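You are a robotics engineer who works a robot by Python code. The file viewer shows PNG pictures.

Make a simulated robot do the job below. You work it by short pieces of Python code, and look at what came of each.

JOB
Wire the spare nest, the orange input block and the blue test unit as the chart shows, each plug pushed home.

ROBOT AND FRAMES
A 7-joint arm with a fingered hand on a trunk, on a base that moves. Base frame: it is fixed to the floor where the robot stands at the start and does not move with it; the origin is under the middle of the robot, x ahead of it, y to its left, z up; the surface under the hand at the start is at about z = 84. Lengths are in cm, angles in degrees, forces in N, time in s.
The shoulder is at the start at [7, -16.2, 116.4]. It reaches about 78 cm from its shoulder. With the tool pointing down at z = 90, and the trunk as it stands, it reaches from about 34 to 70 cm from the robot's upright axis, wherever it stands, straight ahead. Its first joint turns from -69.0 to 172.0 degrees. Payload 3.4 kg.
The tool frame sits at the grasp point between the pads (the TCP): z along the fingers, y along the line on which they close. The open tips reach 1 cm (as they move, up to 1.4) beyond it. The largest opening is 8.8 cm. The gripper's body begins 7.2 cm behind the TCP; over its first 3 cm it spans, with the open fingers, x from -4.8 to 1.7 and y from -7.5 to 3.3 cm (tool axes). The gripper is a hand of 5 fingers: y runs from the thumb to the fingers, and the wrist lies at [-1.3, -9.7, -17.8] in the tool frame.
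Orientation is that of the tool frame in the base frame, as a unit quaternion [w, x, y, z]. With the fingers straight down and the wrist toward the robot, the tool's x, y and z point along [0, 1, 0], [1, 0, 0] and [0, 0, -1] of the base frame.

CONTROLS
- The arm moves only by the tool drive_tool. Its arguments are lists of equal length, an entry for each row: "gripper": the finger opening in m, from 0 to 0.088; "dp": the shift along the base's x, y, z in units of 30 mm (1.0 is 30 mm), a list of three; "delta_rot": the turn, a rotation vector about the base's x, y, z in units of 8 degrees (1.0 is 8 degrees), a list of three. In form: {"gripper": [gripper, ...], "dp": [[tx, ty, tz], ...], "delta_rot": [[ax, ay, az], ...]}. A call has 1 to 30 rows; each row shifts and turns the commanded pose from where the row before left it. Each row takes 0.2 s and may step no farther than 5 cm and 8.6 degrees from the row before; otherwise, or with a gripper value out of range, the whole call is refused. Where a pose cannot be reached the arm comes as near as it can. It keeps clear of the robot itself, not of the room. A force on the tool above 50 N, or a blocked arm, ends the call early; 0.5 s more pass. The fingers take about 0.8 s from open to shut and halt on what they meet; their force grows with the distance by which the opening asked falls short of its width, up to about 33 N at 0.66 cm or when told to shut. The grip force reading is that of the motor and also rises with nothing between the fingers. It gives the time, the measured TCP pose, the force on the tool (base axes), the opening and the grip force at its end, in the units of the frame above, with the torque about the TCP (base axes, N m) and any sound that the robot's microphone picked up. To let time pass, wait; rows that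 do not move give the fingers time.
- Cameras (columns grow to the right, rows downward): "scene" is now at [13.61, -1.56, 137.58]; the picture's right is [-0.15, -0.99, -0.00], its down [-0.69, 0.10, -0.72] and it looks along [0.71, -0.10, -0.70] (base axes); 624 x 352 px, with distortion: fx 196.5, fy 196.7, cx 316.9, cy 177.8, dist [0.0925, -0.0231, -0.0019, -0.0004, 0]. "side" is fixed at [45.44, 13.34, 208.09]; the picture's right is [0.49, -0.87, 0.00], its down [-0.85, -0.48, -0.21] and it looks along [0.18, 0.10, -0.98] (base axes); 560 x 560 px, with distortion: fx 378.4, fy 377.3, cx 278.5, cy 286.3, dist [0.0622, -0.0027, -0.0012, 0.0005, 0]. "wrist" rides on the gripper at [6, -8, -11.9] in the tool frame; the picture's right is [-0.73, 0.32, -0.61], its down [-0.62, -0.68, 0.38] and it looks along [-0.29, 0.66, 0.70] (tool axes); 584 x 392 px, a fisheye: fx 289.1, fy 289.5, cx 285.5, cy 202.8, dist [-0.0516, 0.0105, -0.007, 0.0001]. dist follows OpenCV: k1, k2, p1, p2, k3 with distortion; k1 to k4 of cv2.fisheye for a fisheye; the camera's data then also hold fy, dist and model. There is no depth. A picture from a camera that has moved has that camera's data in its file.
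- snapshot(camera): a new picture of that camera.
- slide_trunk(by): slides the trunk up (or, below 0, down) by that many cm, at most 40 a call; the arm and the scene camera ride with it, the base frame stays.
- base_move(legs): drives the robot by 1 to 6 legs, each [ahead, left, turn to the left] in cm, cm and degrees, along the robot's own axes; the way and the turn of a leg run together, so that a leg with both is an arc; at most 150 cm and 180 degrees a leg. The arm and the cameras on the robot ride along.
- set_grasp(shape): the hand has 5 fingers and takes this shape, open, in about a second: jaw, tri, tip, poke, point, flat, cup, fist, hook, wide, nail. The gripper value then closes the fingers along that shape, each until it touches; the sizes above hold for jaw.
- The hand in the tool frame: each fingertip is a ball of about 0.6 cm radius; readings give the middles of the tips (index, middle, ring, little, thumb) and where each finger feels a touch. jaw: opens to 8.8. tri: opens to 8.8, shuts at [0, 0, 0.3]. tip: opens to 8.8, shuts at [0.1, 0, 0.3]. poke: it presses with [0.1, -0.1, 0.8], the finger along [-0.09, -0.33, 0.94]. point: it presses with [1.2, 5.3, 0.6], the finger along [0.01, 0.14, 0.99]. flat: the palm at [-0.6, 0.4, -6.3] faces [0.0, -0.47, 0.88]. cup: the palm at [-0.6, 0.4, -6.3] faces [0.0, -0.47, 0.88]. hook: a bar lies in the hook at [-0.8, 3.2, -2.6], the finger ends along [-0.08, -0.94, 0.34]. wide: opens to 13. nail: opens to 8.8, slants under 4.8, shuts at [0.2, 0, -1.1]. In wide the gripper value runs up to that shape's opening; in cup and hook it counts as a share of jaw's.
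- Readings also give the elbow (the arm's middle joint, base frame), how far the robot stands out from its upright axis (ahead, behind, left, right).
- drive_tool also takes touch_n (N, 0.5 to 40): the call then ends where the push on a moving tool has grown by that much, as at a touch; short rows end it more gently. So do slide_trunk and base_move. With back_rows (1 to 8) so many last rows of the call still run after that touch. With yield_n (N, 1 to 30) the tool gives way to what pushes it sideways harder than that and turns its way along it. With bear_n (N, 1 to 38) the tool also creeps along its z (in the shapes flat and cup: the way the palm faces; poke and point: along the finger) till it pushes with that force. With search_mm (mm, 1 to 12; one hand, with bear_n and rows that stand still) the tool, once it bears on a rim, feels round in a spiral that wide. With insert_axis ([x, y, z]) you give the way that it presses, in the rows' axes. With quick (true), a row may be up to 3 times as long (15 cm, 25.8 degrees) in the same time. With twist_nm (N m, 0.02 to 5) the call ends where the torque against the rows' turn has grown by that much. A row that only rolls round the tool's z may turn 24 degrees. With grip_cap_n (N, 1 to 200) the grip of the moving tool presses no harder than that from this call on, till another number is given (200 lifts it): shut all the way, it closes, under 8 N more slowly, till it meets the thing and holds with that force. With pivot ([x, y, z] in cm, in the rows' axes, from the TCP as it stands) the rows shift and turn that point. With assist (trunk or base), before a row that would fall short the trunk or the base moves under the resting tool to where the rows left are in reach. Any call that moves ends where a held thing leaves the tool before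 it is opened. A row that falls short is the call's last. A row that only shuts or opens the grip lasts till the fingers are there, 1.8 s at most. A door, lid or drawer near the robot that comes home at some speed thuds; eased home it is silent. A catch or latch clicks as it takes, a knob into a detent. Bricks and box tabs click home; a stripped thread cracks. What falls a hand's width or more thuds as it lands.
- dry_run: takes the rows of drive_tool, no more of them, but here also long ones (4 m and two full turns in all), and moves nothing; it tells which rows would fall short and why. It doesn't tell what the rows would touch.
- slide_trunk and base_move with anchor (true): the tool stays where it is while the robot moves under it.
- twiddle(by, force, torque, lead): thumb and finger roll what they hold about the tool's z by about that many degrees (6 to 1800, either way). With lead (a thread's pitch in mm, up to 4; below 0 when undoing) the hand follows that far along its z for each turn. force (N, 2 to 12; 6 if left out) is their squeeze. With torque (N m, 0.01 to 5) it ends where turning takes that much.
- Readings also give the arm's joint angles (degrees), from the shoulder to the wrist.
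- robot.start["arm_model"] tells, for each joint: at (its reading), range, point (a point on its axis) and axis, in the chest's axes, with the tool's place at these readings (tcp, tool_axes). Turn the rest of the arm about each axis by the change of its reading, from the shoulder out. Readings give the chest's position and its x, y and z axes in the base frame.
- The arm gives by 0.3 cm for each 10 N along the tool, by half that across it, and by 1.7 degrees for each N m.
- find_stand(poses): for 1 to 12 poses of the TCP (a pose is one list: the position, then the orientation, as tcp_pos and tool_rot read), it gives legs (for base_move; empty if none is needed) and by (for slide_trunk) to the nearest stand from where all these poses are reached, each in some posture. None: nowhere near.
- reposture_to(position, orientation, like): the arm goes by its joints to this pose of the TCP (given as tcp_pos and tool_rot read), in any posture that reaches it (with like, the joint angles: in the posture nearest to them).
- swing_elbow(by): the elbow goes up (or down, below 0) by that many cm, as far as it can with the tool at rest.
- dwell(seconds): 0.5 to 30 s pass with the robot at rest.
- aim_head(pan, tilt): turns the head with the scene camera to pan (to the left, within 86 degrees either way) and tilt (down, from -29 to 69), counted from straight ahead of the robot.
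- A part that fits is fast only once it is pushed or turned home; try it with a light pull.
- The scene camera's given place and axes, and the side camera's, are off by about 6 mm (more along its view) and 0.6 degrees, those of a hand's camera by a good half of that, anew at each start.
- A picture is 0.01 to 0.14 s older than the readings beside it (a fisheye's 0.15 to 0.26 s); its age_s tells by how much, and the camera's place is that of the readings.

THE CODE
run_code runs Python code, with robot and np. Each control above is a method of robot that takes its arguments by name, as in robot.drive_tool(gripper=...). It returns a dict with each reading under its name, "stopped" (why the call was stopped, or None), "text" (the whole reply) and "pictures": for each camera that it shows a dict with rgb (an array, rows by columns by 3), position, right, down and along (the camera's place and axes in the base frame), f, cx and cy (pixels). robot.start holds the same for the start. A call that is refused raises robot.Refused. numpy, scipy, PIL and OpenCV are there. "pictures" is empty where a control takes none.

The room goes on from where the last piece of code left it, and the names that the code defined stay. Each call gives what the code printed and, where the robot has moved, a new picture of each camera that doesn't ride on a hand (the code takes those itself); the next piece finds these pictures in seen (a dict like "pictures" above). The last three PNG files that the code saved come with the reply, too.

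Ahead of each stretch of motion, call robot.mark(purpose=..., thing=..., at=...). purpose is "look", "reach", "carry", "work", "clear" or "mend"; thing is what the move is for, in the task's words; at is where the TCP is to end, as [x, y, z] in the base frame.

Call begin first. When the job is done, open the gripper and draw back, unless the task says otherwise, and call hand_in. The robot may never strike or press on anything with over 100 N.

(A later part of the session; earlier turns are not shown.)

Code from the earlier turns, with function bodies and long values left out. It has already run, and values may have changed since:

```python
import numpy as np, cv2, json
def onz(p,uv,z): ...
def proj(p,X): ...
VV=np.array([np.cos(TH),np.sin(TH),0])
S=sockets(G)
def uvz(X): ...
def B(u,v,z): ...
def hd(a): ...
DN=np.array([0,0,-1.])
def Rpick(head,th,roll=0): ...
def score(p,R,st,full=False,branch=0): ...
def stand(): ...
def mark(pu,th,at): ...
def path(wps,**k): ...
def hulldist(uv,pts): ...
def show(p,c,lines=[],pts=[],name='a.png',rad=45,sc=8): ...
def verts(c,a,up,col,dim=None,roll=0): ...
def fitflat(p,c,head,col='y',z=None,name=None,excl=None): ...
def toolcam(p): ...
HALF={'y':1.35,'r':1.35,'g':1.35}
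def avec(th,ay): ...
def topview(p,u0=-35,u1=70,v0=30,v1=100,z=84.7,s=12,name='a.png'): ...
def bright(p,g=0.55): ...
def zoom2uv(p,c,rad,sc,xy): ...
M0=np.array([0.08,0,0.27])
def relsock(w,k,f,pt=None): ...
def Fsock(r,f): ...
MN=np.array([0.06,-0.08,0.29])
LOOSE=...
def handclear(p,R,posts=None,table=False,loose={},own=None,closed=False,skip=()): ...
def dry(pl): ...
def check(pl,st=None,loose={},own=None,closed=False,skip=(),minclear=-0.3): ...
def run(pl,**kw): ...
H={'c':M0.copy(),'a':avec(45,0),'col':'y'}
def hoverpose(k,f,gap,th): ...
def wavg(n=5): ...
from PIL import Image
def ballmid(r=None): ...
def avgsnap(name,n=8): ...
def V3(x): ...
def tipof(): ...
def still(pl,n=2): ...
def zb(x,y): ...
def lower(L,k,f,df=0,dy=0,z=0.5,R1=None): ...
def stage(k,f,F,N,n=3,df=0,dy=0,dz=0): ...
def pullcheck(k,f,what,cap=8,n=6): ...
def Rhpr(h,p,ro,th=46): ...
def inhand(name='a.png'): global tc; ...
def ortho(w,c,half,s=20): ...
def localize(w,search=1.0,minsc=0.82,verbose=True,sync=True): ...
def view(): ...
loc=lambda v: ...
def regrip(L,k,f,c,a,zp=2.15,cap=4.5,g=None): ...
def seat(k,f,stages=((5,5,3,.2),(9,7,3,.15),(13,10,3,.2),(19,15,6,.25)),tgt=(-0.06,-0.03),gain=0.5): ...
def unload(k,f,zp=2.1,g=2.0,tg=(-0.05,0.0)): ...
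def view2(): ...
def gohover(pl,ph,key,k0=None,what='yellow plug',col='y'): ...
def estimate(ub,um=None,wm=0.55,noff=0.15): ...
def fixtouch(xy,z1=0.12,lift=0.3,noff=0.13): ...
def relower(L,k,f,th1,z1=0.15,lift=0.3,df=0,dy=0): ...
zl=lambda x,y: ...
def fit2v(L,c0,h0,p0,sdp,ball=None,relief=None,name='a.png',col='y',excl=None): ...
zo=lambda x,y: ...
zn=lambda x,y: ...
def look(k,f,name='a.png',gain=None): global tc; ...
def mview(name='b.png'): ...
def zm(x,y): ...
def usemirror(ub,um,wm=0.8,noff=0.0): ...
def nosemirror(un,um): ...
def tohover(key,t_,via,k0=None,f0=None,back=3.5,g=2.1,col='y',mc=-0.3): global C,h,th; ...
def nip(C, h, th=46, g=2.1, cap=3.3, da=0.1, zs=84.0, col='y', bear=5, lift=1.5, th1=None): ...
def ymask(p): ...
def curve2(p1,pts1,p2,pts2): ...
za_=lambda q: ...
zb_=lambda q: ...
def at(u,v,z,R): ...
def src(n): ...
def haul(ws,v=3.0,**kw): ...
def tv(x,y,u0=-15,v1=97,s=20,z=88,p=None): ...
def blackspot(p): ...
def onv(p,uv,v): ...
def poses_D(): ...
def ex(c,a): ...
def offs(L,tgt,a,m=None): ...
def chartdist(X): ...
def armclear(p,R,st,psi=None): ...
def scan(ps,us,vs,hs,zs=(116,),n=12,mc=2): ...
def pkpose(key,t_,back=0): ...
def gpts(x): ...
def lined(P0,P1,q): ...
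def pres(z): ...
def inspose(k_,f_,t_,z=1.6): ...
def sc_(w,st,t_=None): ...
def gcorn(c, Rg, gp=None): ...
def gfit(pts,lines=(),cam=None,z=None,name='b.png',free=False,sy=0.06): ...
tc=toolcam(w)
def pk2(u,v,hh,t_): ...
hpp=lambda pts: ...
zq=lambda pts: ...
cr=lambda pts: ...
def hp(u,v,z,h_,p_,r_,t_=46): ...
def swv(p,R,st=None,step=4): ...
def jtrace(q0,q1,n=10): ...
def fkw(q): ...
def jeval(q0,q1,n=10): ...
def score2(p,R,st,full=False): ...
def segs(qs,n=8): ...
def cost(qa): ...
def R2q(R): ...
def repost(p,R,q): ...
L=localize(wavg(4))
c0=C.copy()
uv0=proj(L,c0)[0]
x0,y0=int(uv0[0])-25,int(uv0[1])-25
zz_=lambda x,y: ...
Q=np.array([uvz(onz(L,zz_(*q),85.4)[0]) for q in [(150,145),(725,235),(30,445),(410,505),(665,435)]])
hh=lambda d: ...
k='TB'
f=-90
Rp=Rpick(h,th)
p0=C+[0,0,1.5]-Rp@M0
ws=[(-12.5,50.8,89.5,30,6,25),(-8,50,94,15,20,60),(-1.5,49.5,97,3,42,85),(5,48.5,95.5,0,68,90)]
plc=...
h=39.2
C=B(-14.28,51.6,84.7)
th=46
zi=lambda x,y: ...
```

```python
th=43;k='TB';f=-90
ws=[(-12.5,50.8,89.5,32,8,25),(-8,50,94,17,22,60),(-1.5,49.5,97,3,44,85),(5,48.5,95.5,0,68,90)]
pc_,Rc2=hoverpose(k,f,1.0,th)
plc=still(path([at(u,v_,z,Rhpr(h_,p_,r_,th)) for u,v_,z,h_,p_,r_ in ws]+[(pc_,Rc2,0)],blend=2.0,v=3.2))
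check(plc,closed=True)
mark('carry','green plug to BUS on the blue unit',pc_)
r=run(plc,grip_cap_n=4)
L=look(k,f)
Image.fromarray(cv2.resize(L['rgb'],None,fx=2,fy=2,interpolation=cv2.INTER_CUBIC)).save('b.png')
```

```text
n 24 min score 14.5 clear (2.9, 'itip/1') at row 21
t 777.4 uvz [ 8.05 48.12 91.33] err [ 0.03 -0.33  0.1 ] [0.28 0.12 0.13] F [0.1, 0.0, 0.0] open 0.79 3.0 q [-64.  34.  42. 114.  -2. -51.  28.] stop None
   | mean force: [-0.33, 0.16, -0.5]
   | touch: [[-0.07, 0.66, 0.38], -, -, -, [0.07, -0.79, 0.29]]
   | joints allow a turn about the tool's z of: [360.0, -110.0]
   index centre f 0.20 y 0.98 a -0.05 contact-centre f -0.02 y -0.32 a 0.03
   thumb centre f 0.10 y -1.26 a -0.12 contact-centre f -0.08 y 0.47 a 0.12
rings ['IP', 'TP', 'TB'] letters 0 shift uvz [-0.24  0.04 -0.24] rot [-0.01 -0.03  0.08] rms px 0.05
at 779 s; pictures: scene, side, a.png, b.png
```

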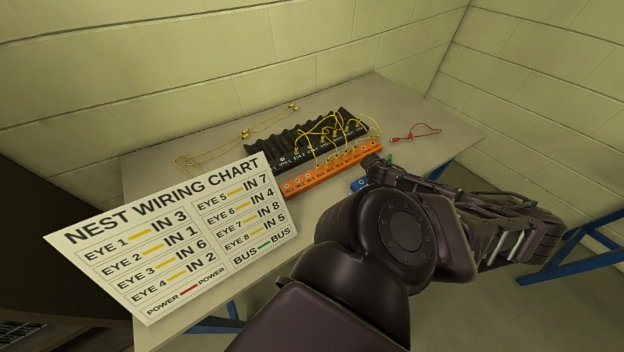

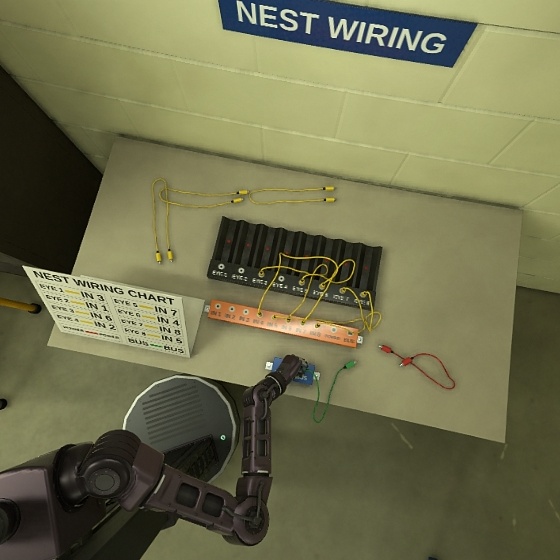

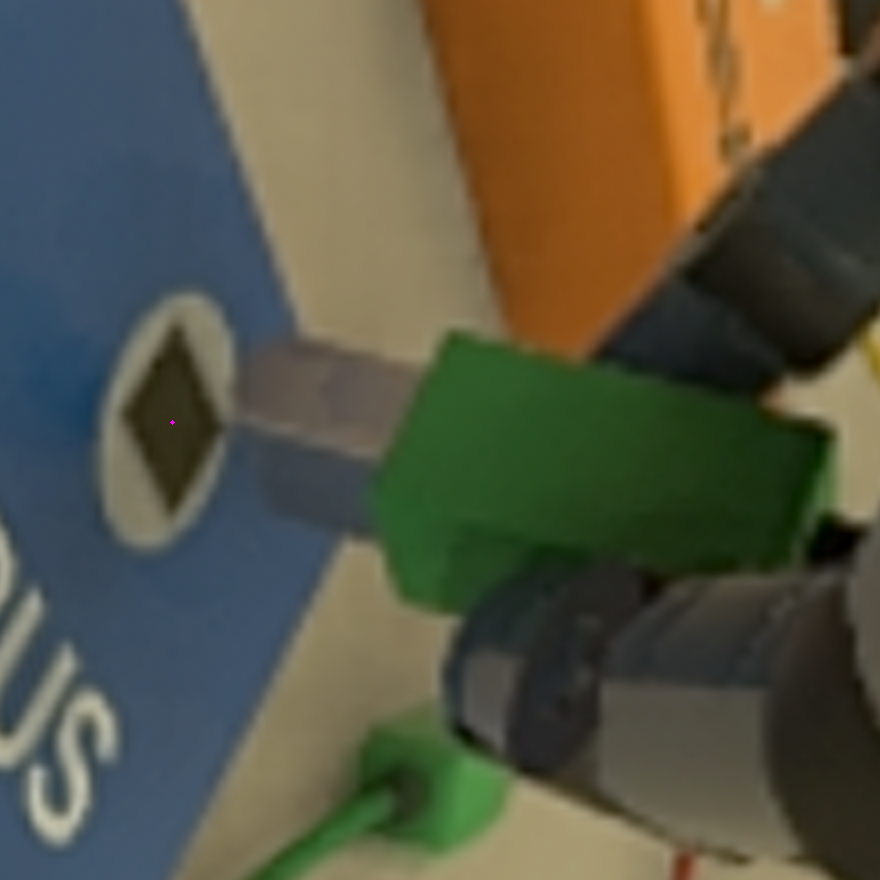

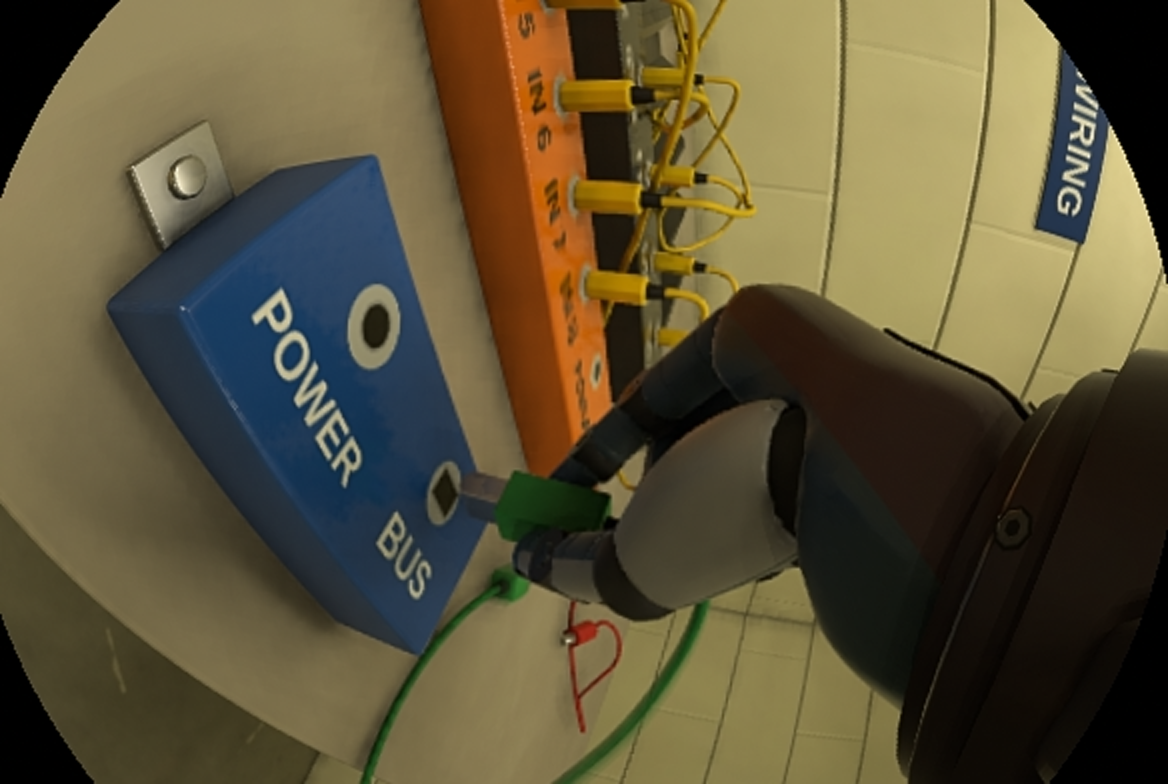

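```python
x=gfit(dict(tfl=(452,328),trl=(830,425),tfr=(372,492),bfr=(412,605),ptr=(250,417),pbr=(275,510),ptl=(290,338)),lines=[('tfr','trr',(560,545))])
def gstate(L,k,f):
    Rw=L['Rt']@H['Rg'];a=Rw[:,0];y=Rw[:,1]
    print('tip',relsock(L,k,f,tipof()),'lean of pin f %.1f y %.1f'%(np.degrees(a@hd(f)),np.degrees(a@hd(f+90))),'yaw %.1f'%np.degrees(np.arctan2(-(y@hd(f)),y@hd(f+90))),'pinch',relsock(L,k,f,ballmid()))
gstate(L,k,f)
Q=np.array([uvz(onz(L,zb(*q),S[k][2])[0]-S[k]) for q in [(178,312),(120,415),(175,522),(224,422)]]);print(Q,Q.mean(0))
```

```text
c [-0.03 -0.15  0.35] theta 46.2 ay 0.9 roll -1.4 rel pinch a,y,up [ 0.07 -0.01  0.01] pin [1.16 0.71 1.15] cost 6.7 sd [0.03 0.04 0.06] [0.62 0.72 0.71]
tip [-0.25  0.05  0.84] lean of pin f -3.4 y 0.8 yaw 1.6 pinch [-0.08  0.02  3.54]
[[-0.66  0.51  0.  ]
 [-0.63 -0.44  0.  ]
 [ 0.71 -0.41  0.  ]
 [ 0.62  0.51  0.  ]] [0.01 0.04 0.  ]
at 779 s; pictures: b.png
```

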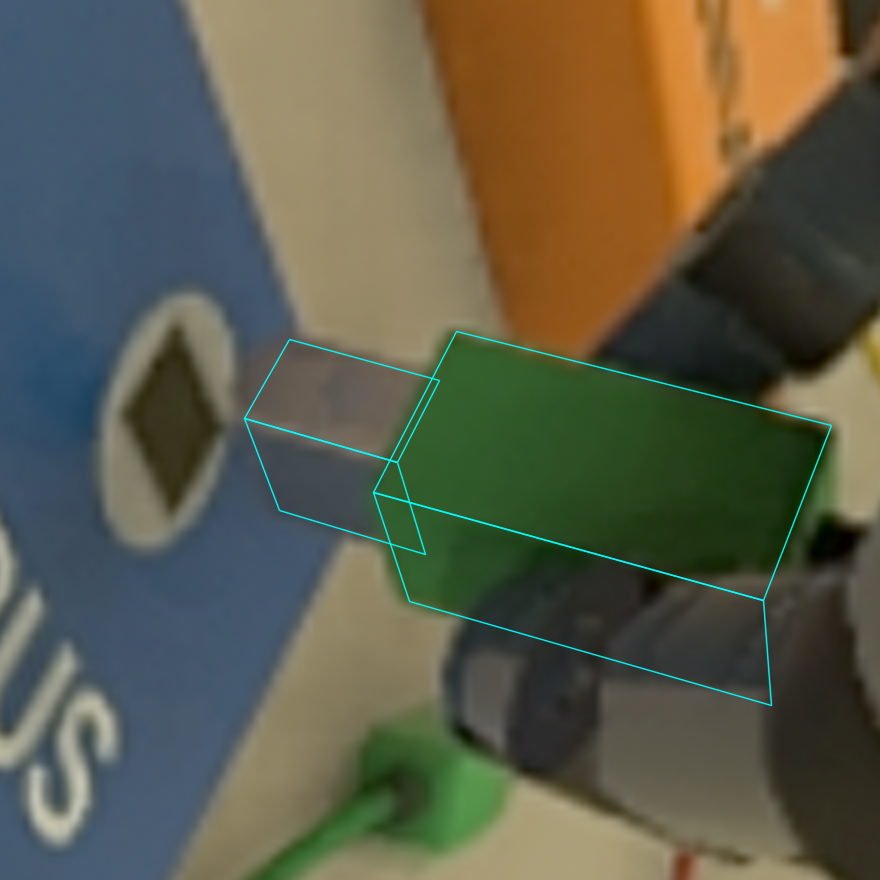

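```python
def gsquare(f): return np.c_[DN,hd(f+90),np.cross(hd(f+90),DN)]@H['Rg'].T
th=46
mark('work','green plug into BUS on the blue unit',S[k]+[0,0,1.6])
pl=lower(L,k,f,0.0,0.03,0.2+0.25,R1=gsquare(f));print(dry(pl));r=run(pl,grip_cap_n=4)
def gnear():
    global tc
    L=localize(wavg(4));tc=toolcam(L);gstate(L,k,f);g=gcorn(H['c'],H['Rg'])
    hole=[S[k]+B(a,b,0) for a,b in ((-.65,.5),(-.65,-.42),(.65,-.42),(.65,.5))]
    show(bright(L,0.6),S[k]+[0,0,0.6],[proj(L,hole),proj(tc,[g[q] for q in ('ptl','ptr','pbr','pbl')])],[],'a.png',rad=28,sc=16)
    show(bright(L,0.6),S[k]+[0,0,0.6],[],[],'b.png',rad=28,sc=16);return L
L=gnear()
```

```text
True
t 779.9 uvz [ 8.06 48.16 90.66] err [ 0.01 -0.25  0.23] [-0.38  0.14 -0.11] F [-0.2, -0.8, -0.4] open 0.79 2.8 q [-59.  32.  40. 113.  -7. -55.  23.] stop None
   | mean force: [-0.31, 0.01, -0.1]
   | touch: [[0.03, 0.71, 0.46], -, -, -, [0.0, -0.79, 0.27]]
   | joints allow a turn about the tool's z of: [360.0, -150.0]
rings ['IP', 'TP'] letters 0 shift uvz [-0.19  0.07 -0.26] rot [0.02 0.04 0.07] rms px 0.06
tip [-0.01  0.07  0.17] lean of pin f 0.2 y -0.3 yaw -0.0 pinch [-0.01  0.1   2.87]
at 780 s; pictures: scene, side, a.png, b.png
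```

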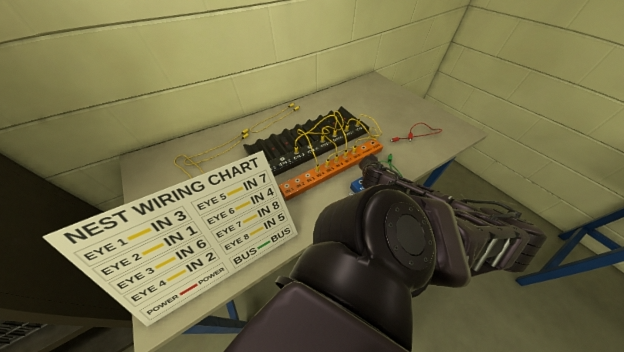

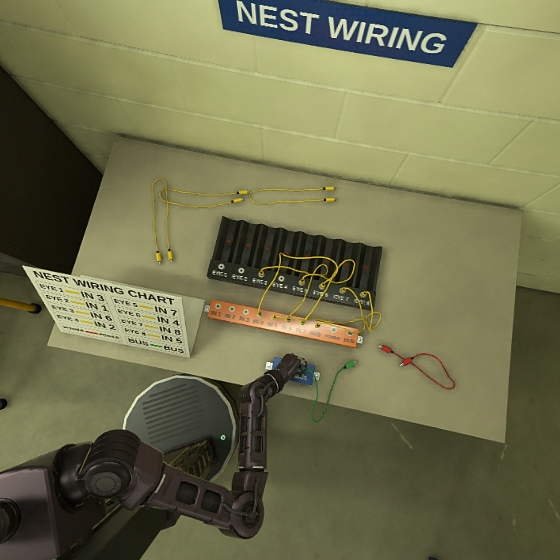

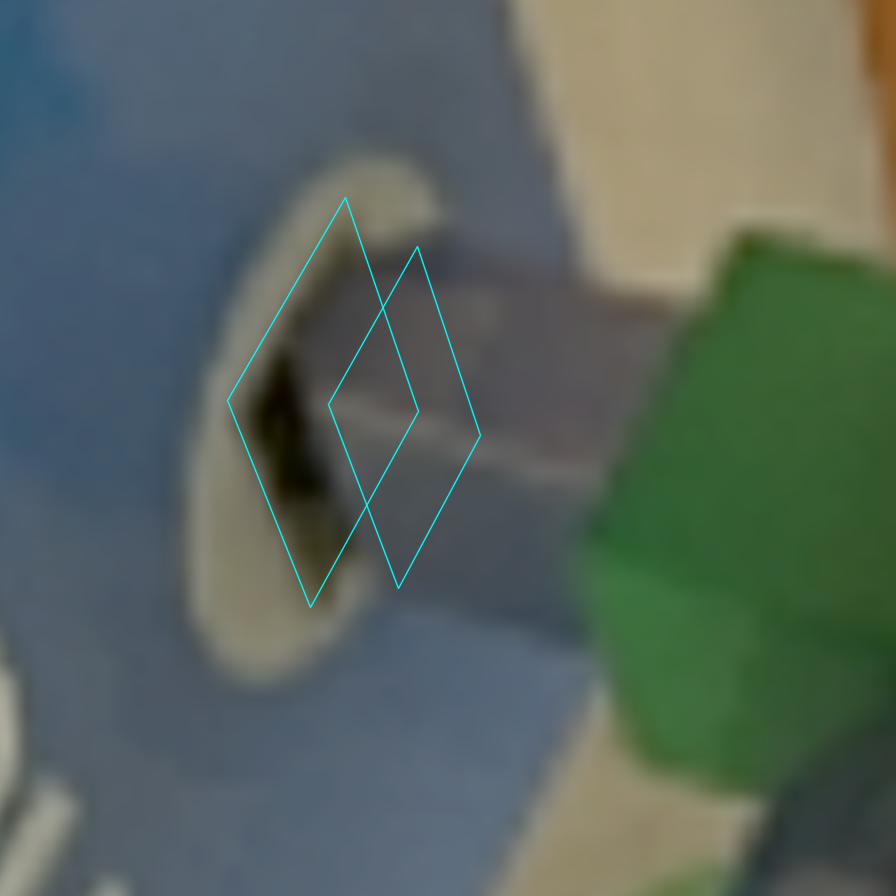

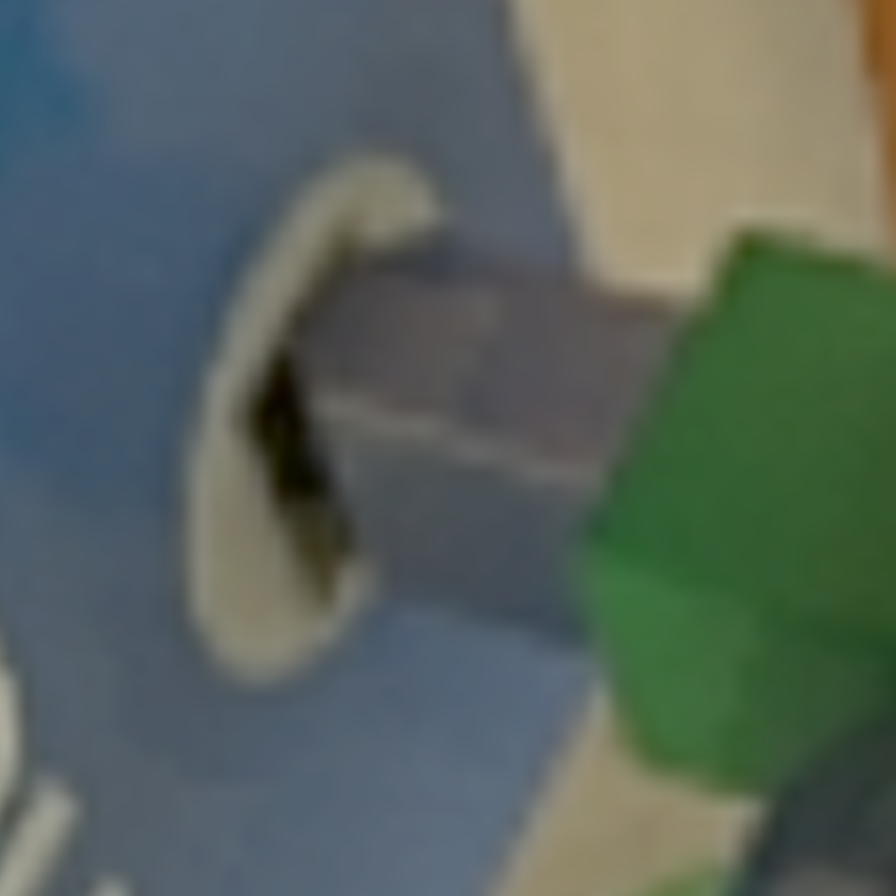

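```python
r=stage(k,f,3,4.5,n=4,dz=0.5,dy=-0.04);L=gnear();print('F',Fsock(r,f))
```

```text
t 781.3 uvz [ 8.01 48.19 90.05] err [ 0.01 -0.21  0.15] [ 0.05 -0.15 -0.12] F [0.6, -0.5, 2.5] open 0.67 4.5 q [-58.  32.  40. 112.  -7. -54.  24.] stop None
   | mean force: [0.3, -0.13, 3.14]
   | touch: [[-0.03, 0.65, 0.39], -, -, -, [-0.14, -0.78, 0.32]]
   | joints allow a turn about the tool's z of: [360.0, -140.0]
   index centre f 0.07 y 0.98 a 0.13 contact-centre f 0.10 y -0.33 a -0.13
   thumb centre f 0.19 y -1.31 a -0.17 contact-centre f -0.01 y 0.53 a 0.05
rings ['TP'] letters 0 shift uvz [-0.21  0.04 -0.2 ] rot [-0.01 -0.   -0.  ] rms px 0.03
tip [ 0.02  0.03 -0.38] lean of pin f 0.2 y -0.1 yaw -0.1 pinch [0.   0.02 2.25]
F [0.21 0.25 3.14]
at 781 s; pictures: scene, side, a.png, b.png
```

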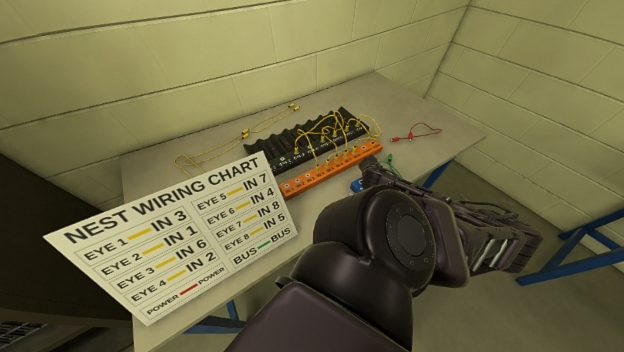

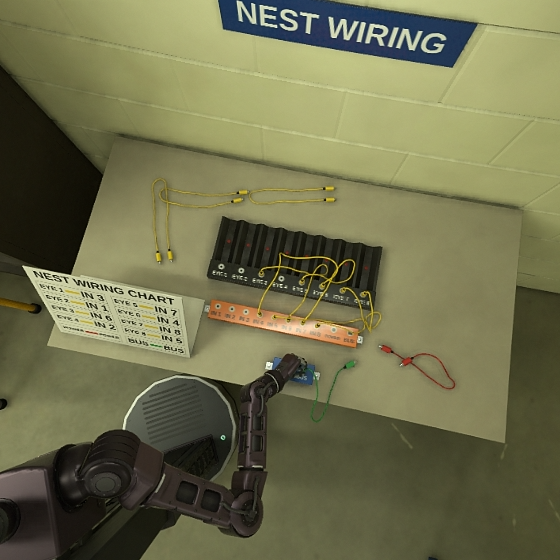

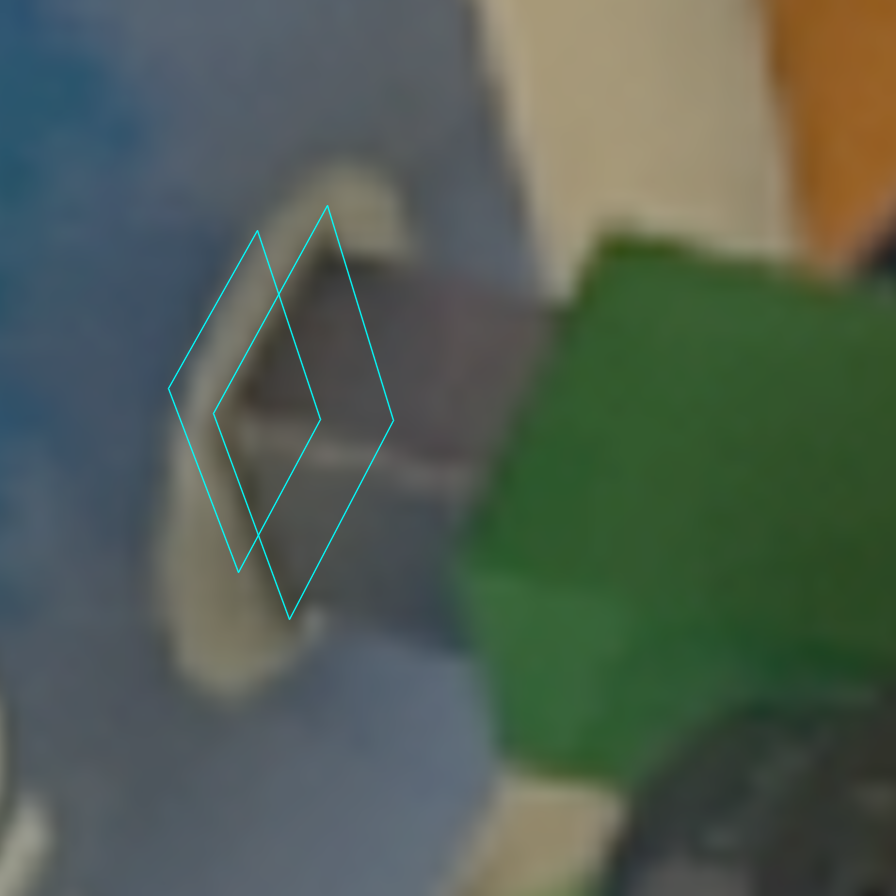

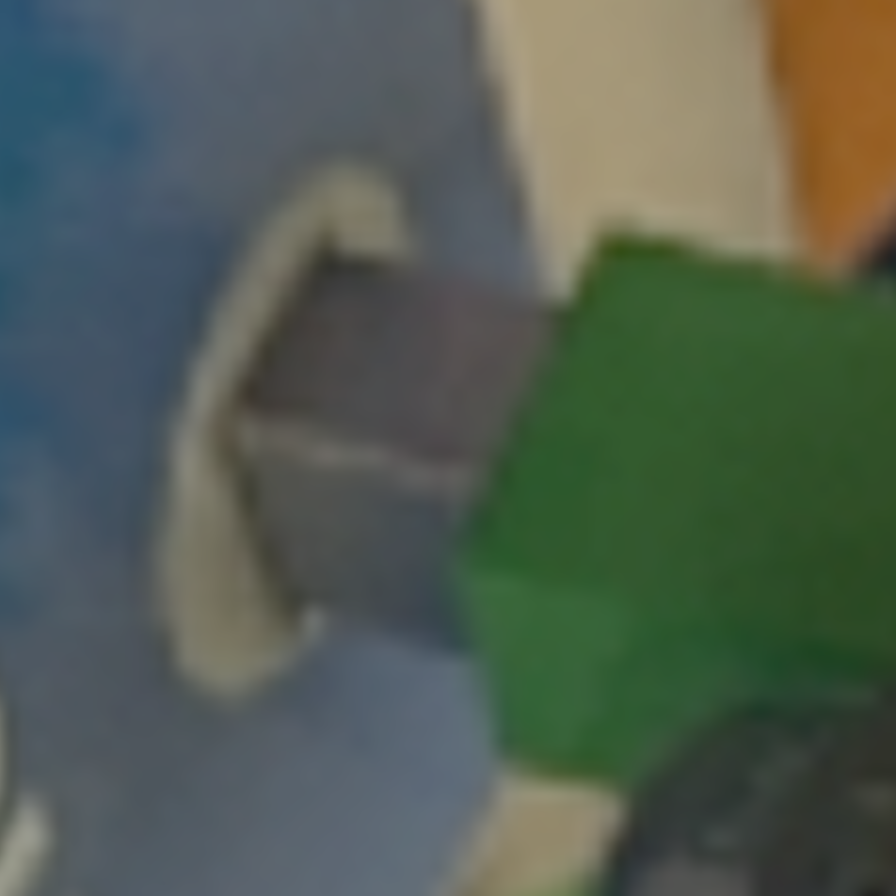

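```python
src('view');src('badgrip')
ok,L=seat(k,f,stages=((5.5,5.5,2,.2),(9,7.5,3,.25),(13,10,3,.25)),tgt=(-0.03,0.0))
L=gnear()
```

```text
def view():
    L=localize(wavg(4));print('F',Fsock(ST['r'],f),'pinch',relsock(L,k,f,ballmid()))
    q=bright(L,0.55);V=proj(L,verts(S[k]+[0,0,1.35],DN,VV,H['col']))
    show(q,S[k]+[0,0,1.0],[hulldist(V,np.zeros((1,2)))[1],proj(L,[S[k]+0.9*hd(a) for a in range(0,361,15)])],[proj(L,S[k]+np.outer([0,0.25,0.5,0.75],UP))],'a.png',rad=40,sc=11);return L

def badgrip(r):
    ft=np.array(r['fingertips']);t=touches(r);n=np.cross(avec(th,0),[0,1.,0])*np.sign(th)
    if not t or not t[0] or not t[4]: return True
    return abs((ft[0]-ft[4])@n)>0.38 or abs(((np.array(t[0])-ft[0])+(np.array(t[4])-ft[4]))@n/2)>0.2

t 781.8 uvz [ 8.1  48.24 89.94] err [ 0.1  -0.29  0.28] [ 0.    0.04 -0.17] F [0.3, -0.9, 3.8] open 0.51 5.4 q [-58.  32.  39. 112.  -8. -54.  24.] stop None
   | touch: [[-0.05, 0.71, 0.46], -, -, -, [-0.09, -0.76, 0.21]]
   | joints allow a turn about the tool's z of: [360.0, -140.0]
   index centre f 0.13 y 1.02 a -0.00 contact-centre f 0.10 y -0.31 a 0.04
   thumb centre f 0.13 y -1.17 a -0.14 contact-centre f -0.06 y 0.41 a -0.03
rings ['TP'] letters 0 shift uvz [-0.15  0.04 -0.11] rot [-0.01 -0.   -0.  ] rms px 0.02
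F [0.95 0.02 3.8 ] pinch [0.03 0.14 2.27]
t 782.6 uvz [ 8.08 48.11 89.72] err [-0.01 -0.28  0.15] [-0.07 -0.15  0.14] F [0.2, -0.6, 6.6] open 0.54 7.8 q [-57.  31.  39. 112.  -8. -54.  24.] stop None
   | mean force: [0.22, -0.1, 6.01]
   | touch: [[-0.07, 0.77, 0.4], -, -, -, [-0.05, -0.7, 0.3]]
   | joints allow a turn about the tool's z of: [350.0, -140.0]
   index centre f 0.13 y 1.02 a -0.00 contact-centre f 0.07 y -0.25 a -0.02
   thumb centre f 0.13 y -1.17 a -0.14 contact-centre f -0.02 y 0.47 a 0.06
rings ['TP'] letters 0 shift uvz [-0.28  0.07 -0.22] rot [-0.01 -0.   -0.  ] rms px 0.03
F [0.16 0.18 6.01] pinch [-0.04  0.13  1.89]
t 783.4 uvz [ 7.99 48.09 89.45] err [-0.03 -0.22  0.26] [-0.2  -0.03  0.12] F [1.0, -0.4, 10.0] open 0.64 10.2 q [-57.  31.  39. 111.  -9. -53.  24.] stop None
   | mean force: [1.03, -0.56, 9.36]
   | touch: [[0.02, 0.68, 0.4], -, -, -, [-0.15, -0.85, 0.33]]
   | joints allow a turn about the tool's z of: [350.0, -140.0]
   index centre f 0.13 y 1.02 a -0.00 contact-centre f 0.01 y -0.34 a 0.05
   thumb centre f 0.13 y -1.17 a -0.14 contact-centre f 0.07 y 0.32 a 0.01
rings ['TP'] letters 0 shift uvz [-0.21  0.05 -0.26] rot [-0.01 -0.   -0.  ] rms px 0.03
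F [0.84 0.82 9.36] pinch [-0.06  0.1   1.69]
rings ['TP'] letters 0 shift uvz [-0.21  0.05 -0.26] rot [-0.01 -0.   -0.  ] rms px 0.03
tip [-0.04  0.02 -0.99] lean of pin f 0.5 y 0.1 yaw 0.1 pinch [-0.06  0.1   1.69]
at 783 s; pictures: scene, side, a.png, b.png
```

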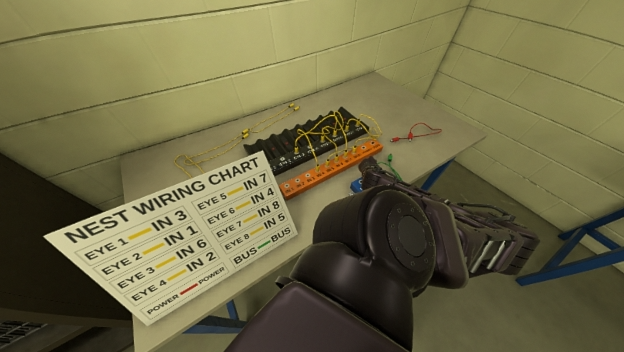

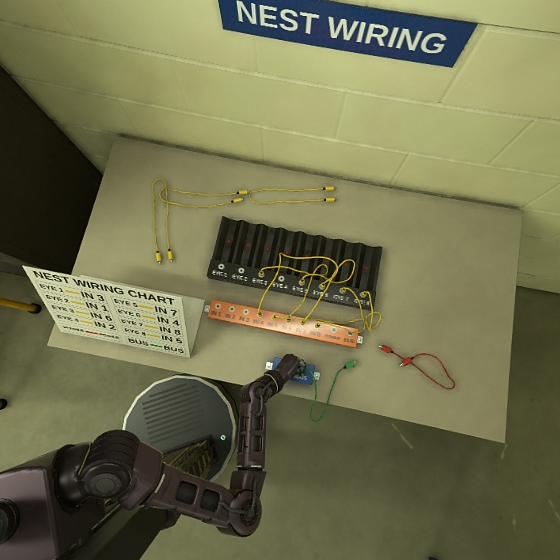

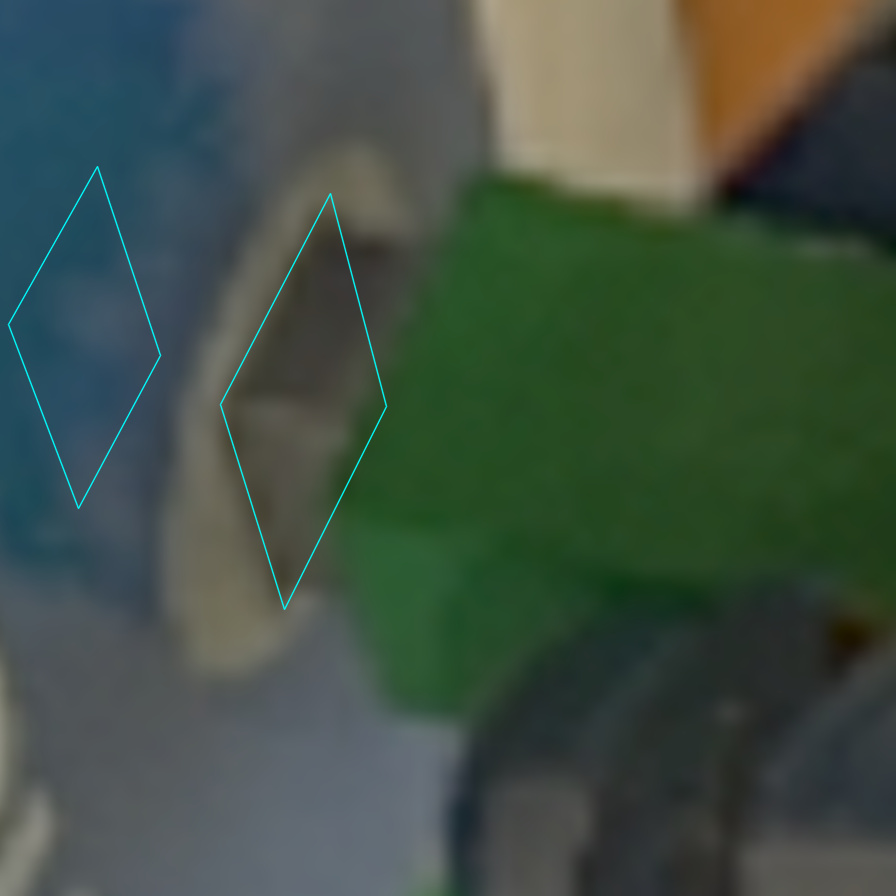

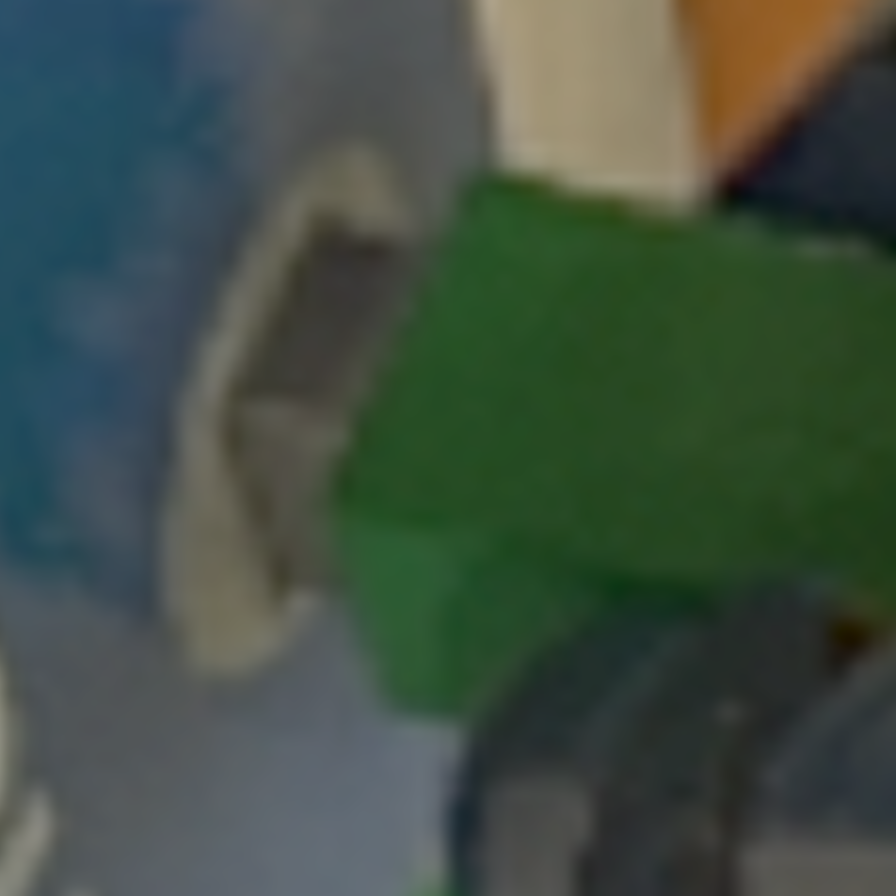

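```python
r=stage(k,f,19,14,n=6,dz=0.25,dy=-0.03,df=-0.02);print([l for l in r['text'].split('\n') if 'sound' in l.lower() or 'snap' in l]);L=gnear();print('F',Fsock(r,f))
```

```text
t 784.9 uvz [ 8.04 48.05 88.88] err [-0.05 -0.33 -0.11] [-0.03 -0.05 -0.25] F [-0.8, -1.6, 15.5] open 0.65 14.0 q [-55.  31.  38. 110. -10. -53.  24.] stop None
   | mean force: [-0.2, -1.04, 12.94]
   | touch: [[0.08, 0.68, 0.4], -, -, -, [-0.18, -0.81, 0.2]]
   | joints allow a turn about the tool's z of: [350.0, -130.0]
   | heard: snap
   index centre f 0.02 y 1.08 a 0.06 contact-centre f 0.08 y -0.40 a 0.03
   thumb centre f 0.14 y -1.04 a -0.26 contact-centre f -0.01 y 0.23 a 0.02
['heard: snap']
rings ['TP'] letters 0 shift uvz [-0.32  0.1  -0.14] rot [-0.01 -0.   -0.01] rms px 0.03
tip [-0.11 -0.08 -1.55] lean of pin f 0.6 y 0.1 yaw -0.1 pinch [-0.19  0.09  1.16]
F [ 0.93 -0.5  12.94]
at 785 s; pictures: scene, side, a.png, b.png
```

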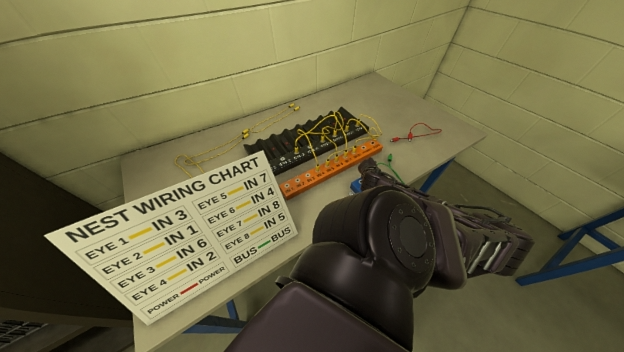

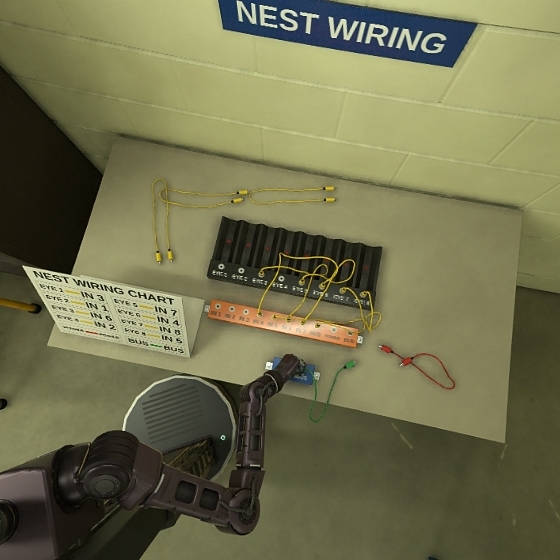

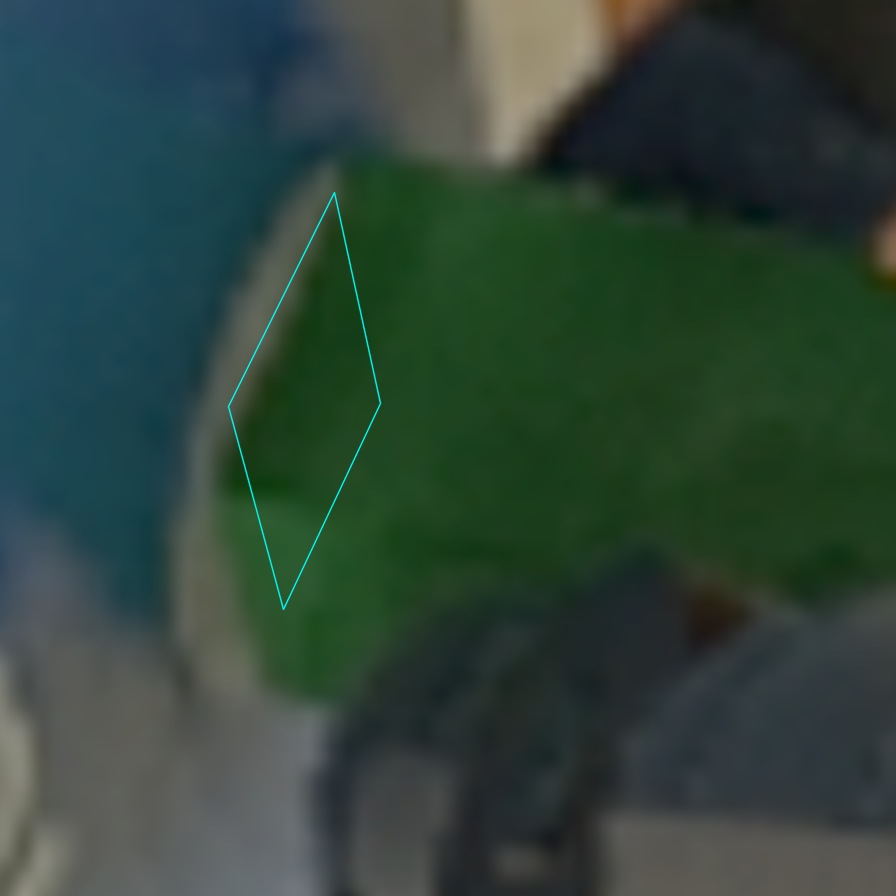

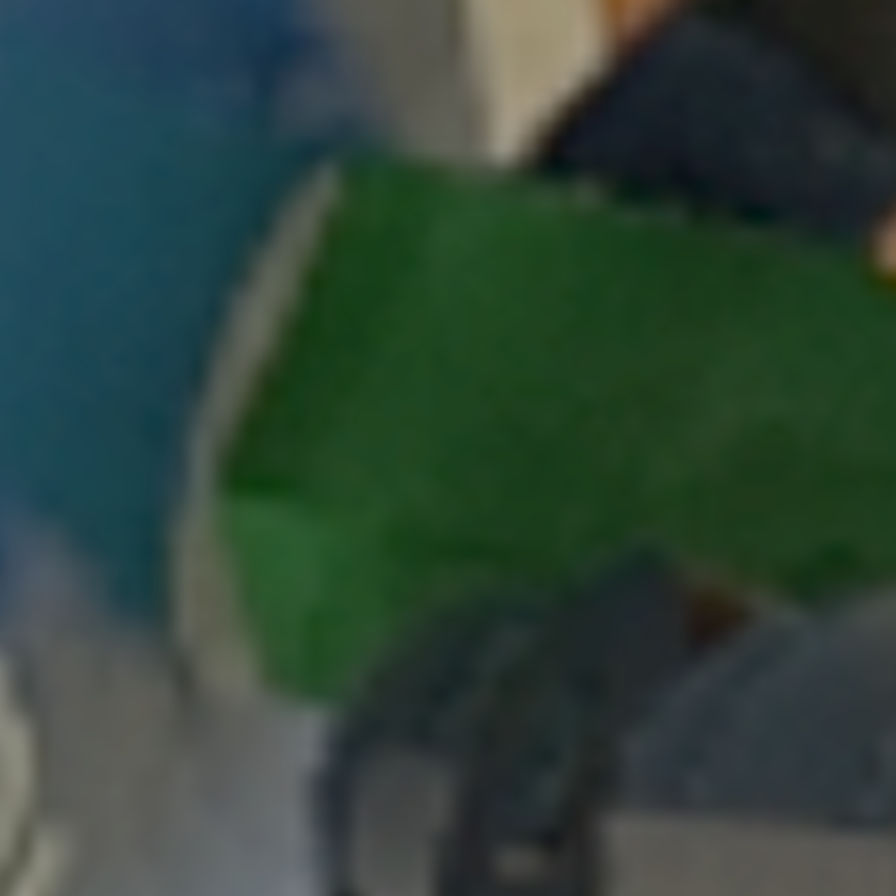

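```python
L=pullcheck(k,f,'BUS on the blue unit',cap=8,n=5)
L=localize(wavg(4))
def seated(L,k,name='a.png',rad=40,sc=11):
    col='g' if k[1]=='B' else 'r' if k[1]=='P' else 'y'
    V=proj(L,verts(S[k]+[0,0,HALF[col]],DN,VV,col));return show(bright(L,0.55),S[k]+[0,0,1.0],[hulldist(V,np.zeros((1,2)))[1]],[],name,rad=rad,sc=sc)
seated(L,k)
PS=avgsnap('side');topview(PS,u0=-5,u1=35,v0=28,v1=68,z=84.7,s=22,name='b.png')
Image.fromarray(cv2.resize(bright(L,0.7)['rgb'],None,fx=2,fy=2,interpolation=cv2.INTER_CUBIC)).save('c.png')
print(fitflat(PS,B(19,52,84.7),-45,'g'),)
```

```text
t 786.4 uvz [ 8.1  48.17 89.67] err [ 0.17 -0.38  0.3 ] [0.37 0.41 0.11] F [1.4, -0.4, -5.0] open 0.56 8.4 q [-57.  31.  39. 112.  -8. -54.  23.] stop None
   | mean force: [0.68, -1.42, -5.38]
   | touch: [[0.11, 0.73, 0.46], -, -, -, [0.44, -0.79, 0.28]]
   | joints allow a turn about the tool's z of: [360.0, -140.0]
   index centre f 0.02 y 1.08 a 0.06 contact-centre f 0.10 y -0.35 a 0.10
   thumb centre f -0.25 y -1.24 a 0.27 contact-centre f 0.01 y 0.45 a -0.01
pull F [1.4, -0.4, -5.0] pinch [-0.16  0.01  1.61]
rings ['TP'] letters 0 shift uvz [-0.2   0.04 -0.27] rot [-0.01 -0.   -0.  ] rms px 0.03
(array([53.4 , -3.79, 84.7 ]), -67.86620570569012, 0.4773395501008335)
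at 786 s; pictures: scene, side, a.png, b.png, c.png
```

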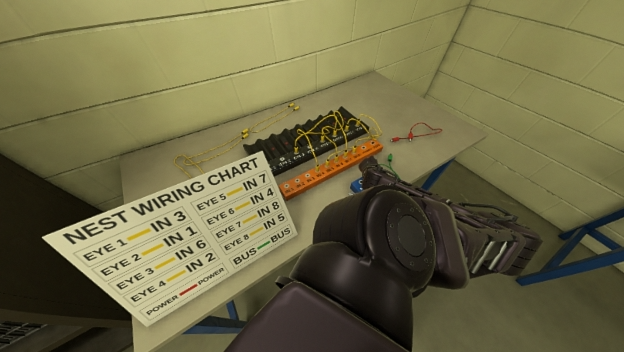

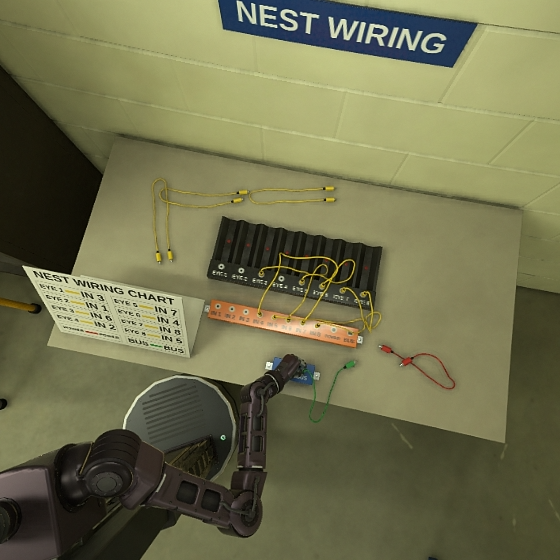

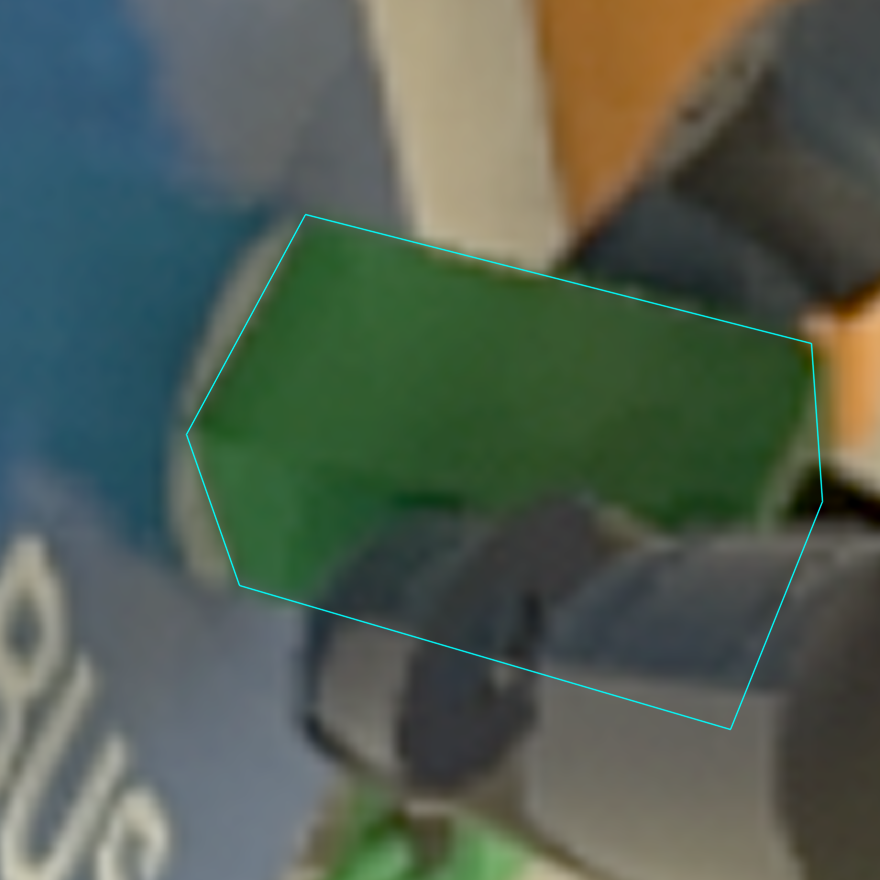

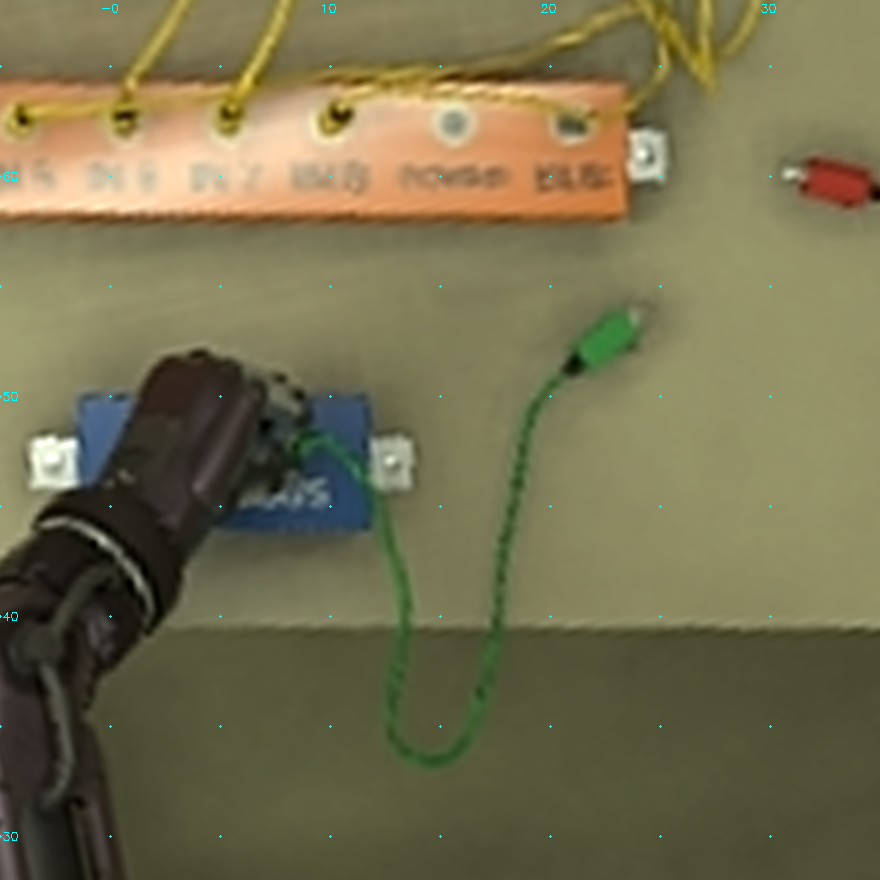

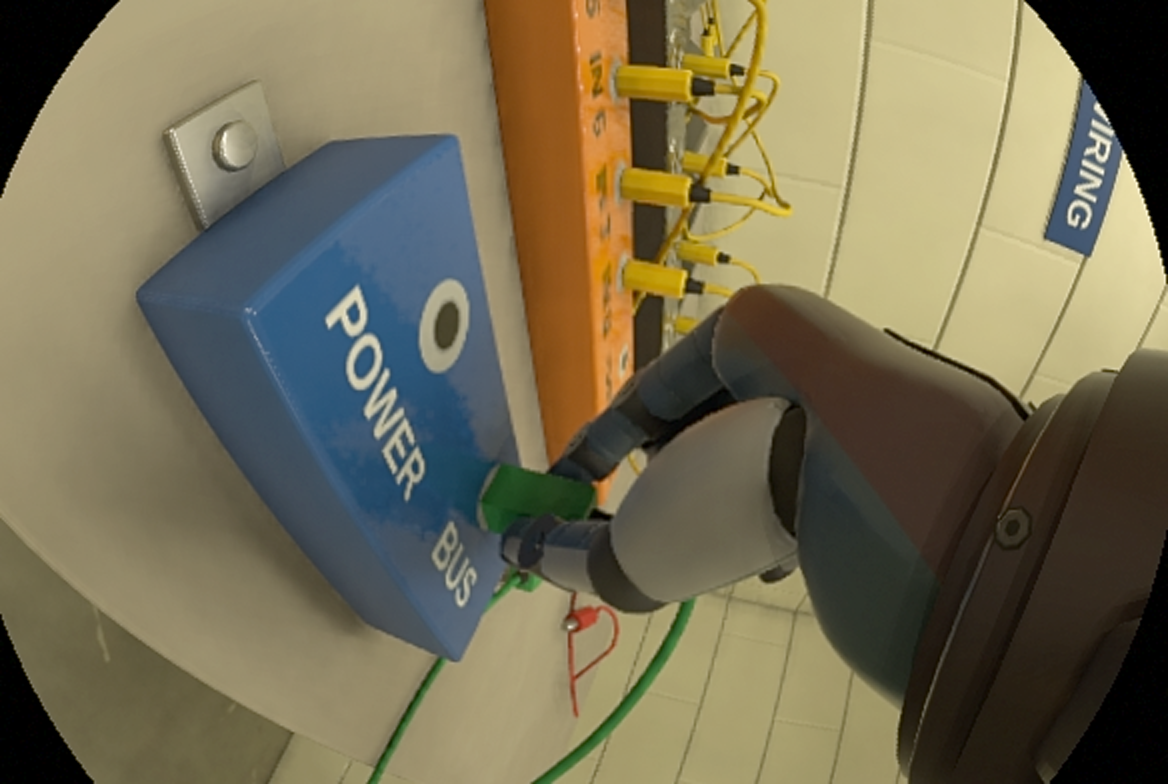

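```python
LOOSE.pop('G2',None)
C,h,e=fitflat(PS,B(22.6,52.6,84.7),-48,'g',name='b.png');print(uvz(C),h,e)
LOOSE['G1']=(22.7,52.6,-48)
pl,ph=tohover('G1',48,[(6.5,49.5,97,0.15),(15,51,97.5,0.65)],k0='TB',f0=-90,g=2.3,col='g',back=4.0)
```

```text
[22.52 52.52 84.7 ] -49.58617484684011 0.2055435447560755
[24, 24, 24, 23, 21, 18, 15, 14, 14, 14, 13, 13, 13, 11, 11, 10, 9, 8, 9, 9, 9, 9, 11, 10, 11, 17, 18, 18, 18]
n 29 min score 8.1 clear (0.9, 'itip/1') at row 0
at 786 s; pictures: scene, side, b.png
```

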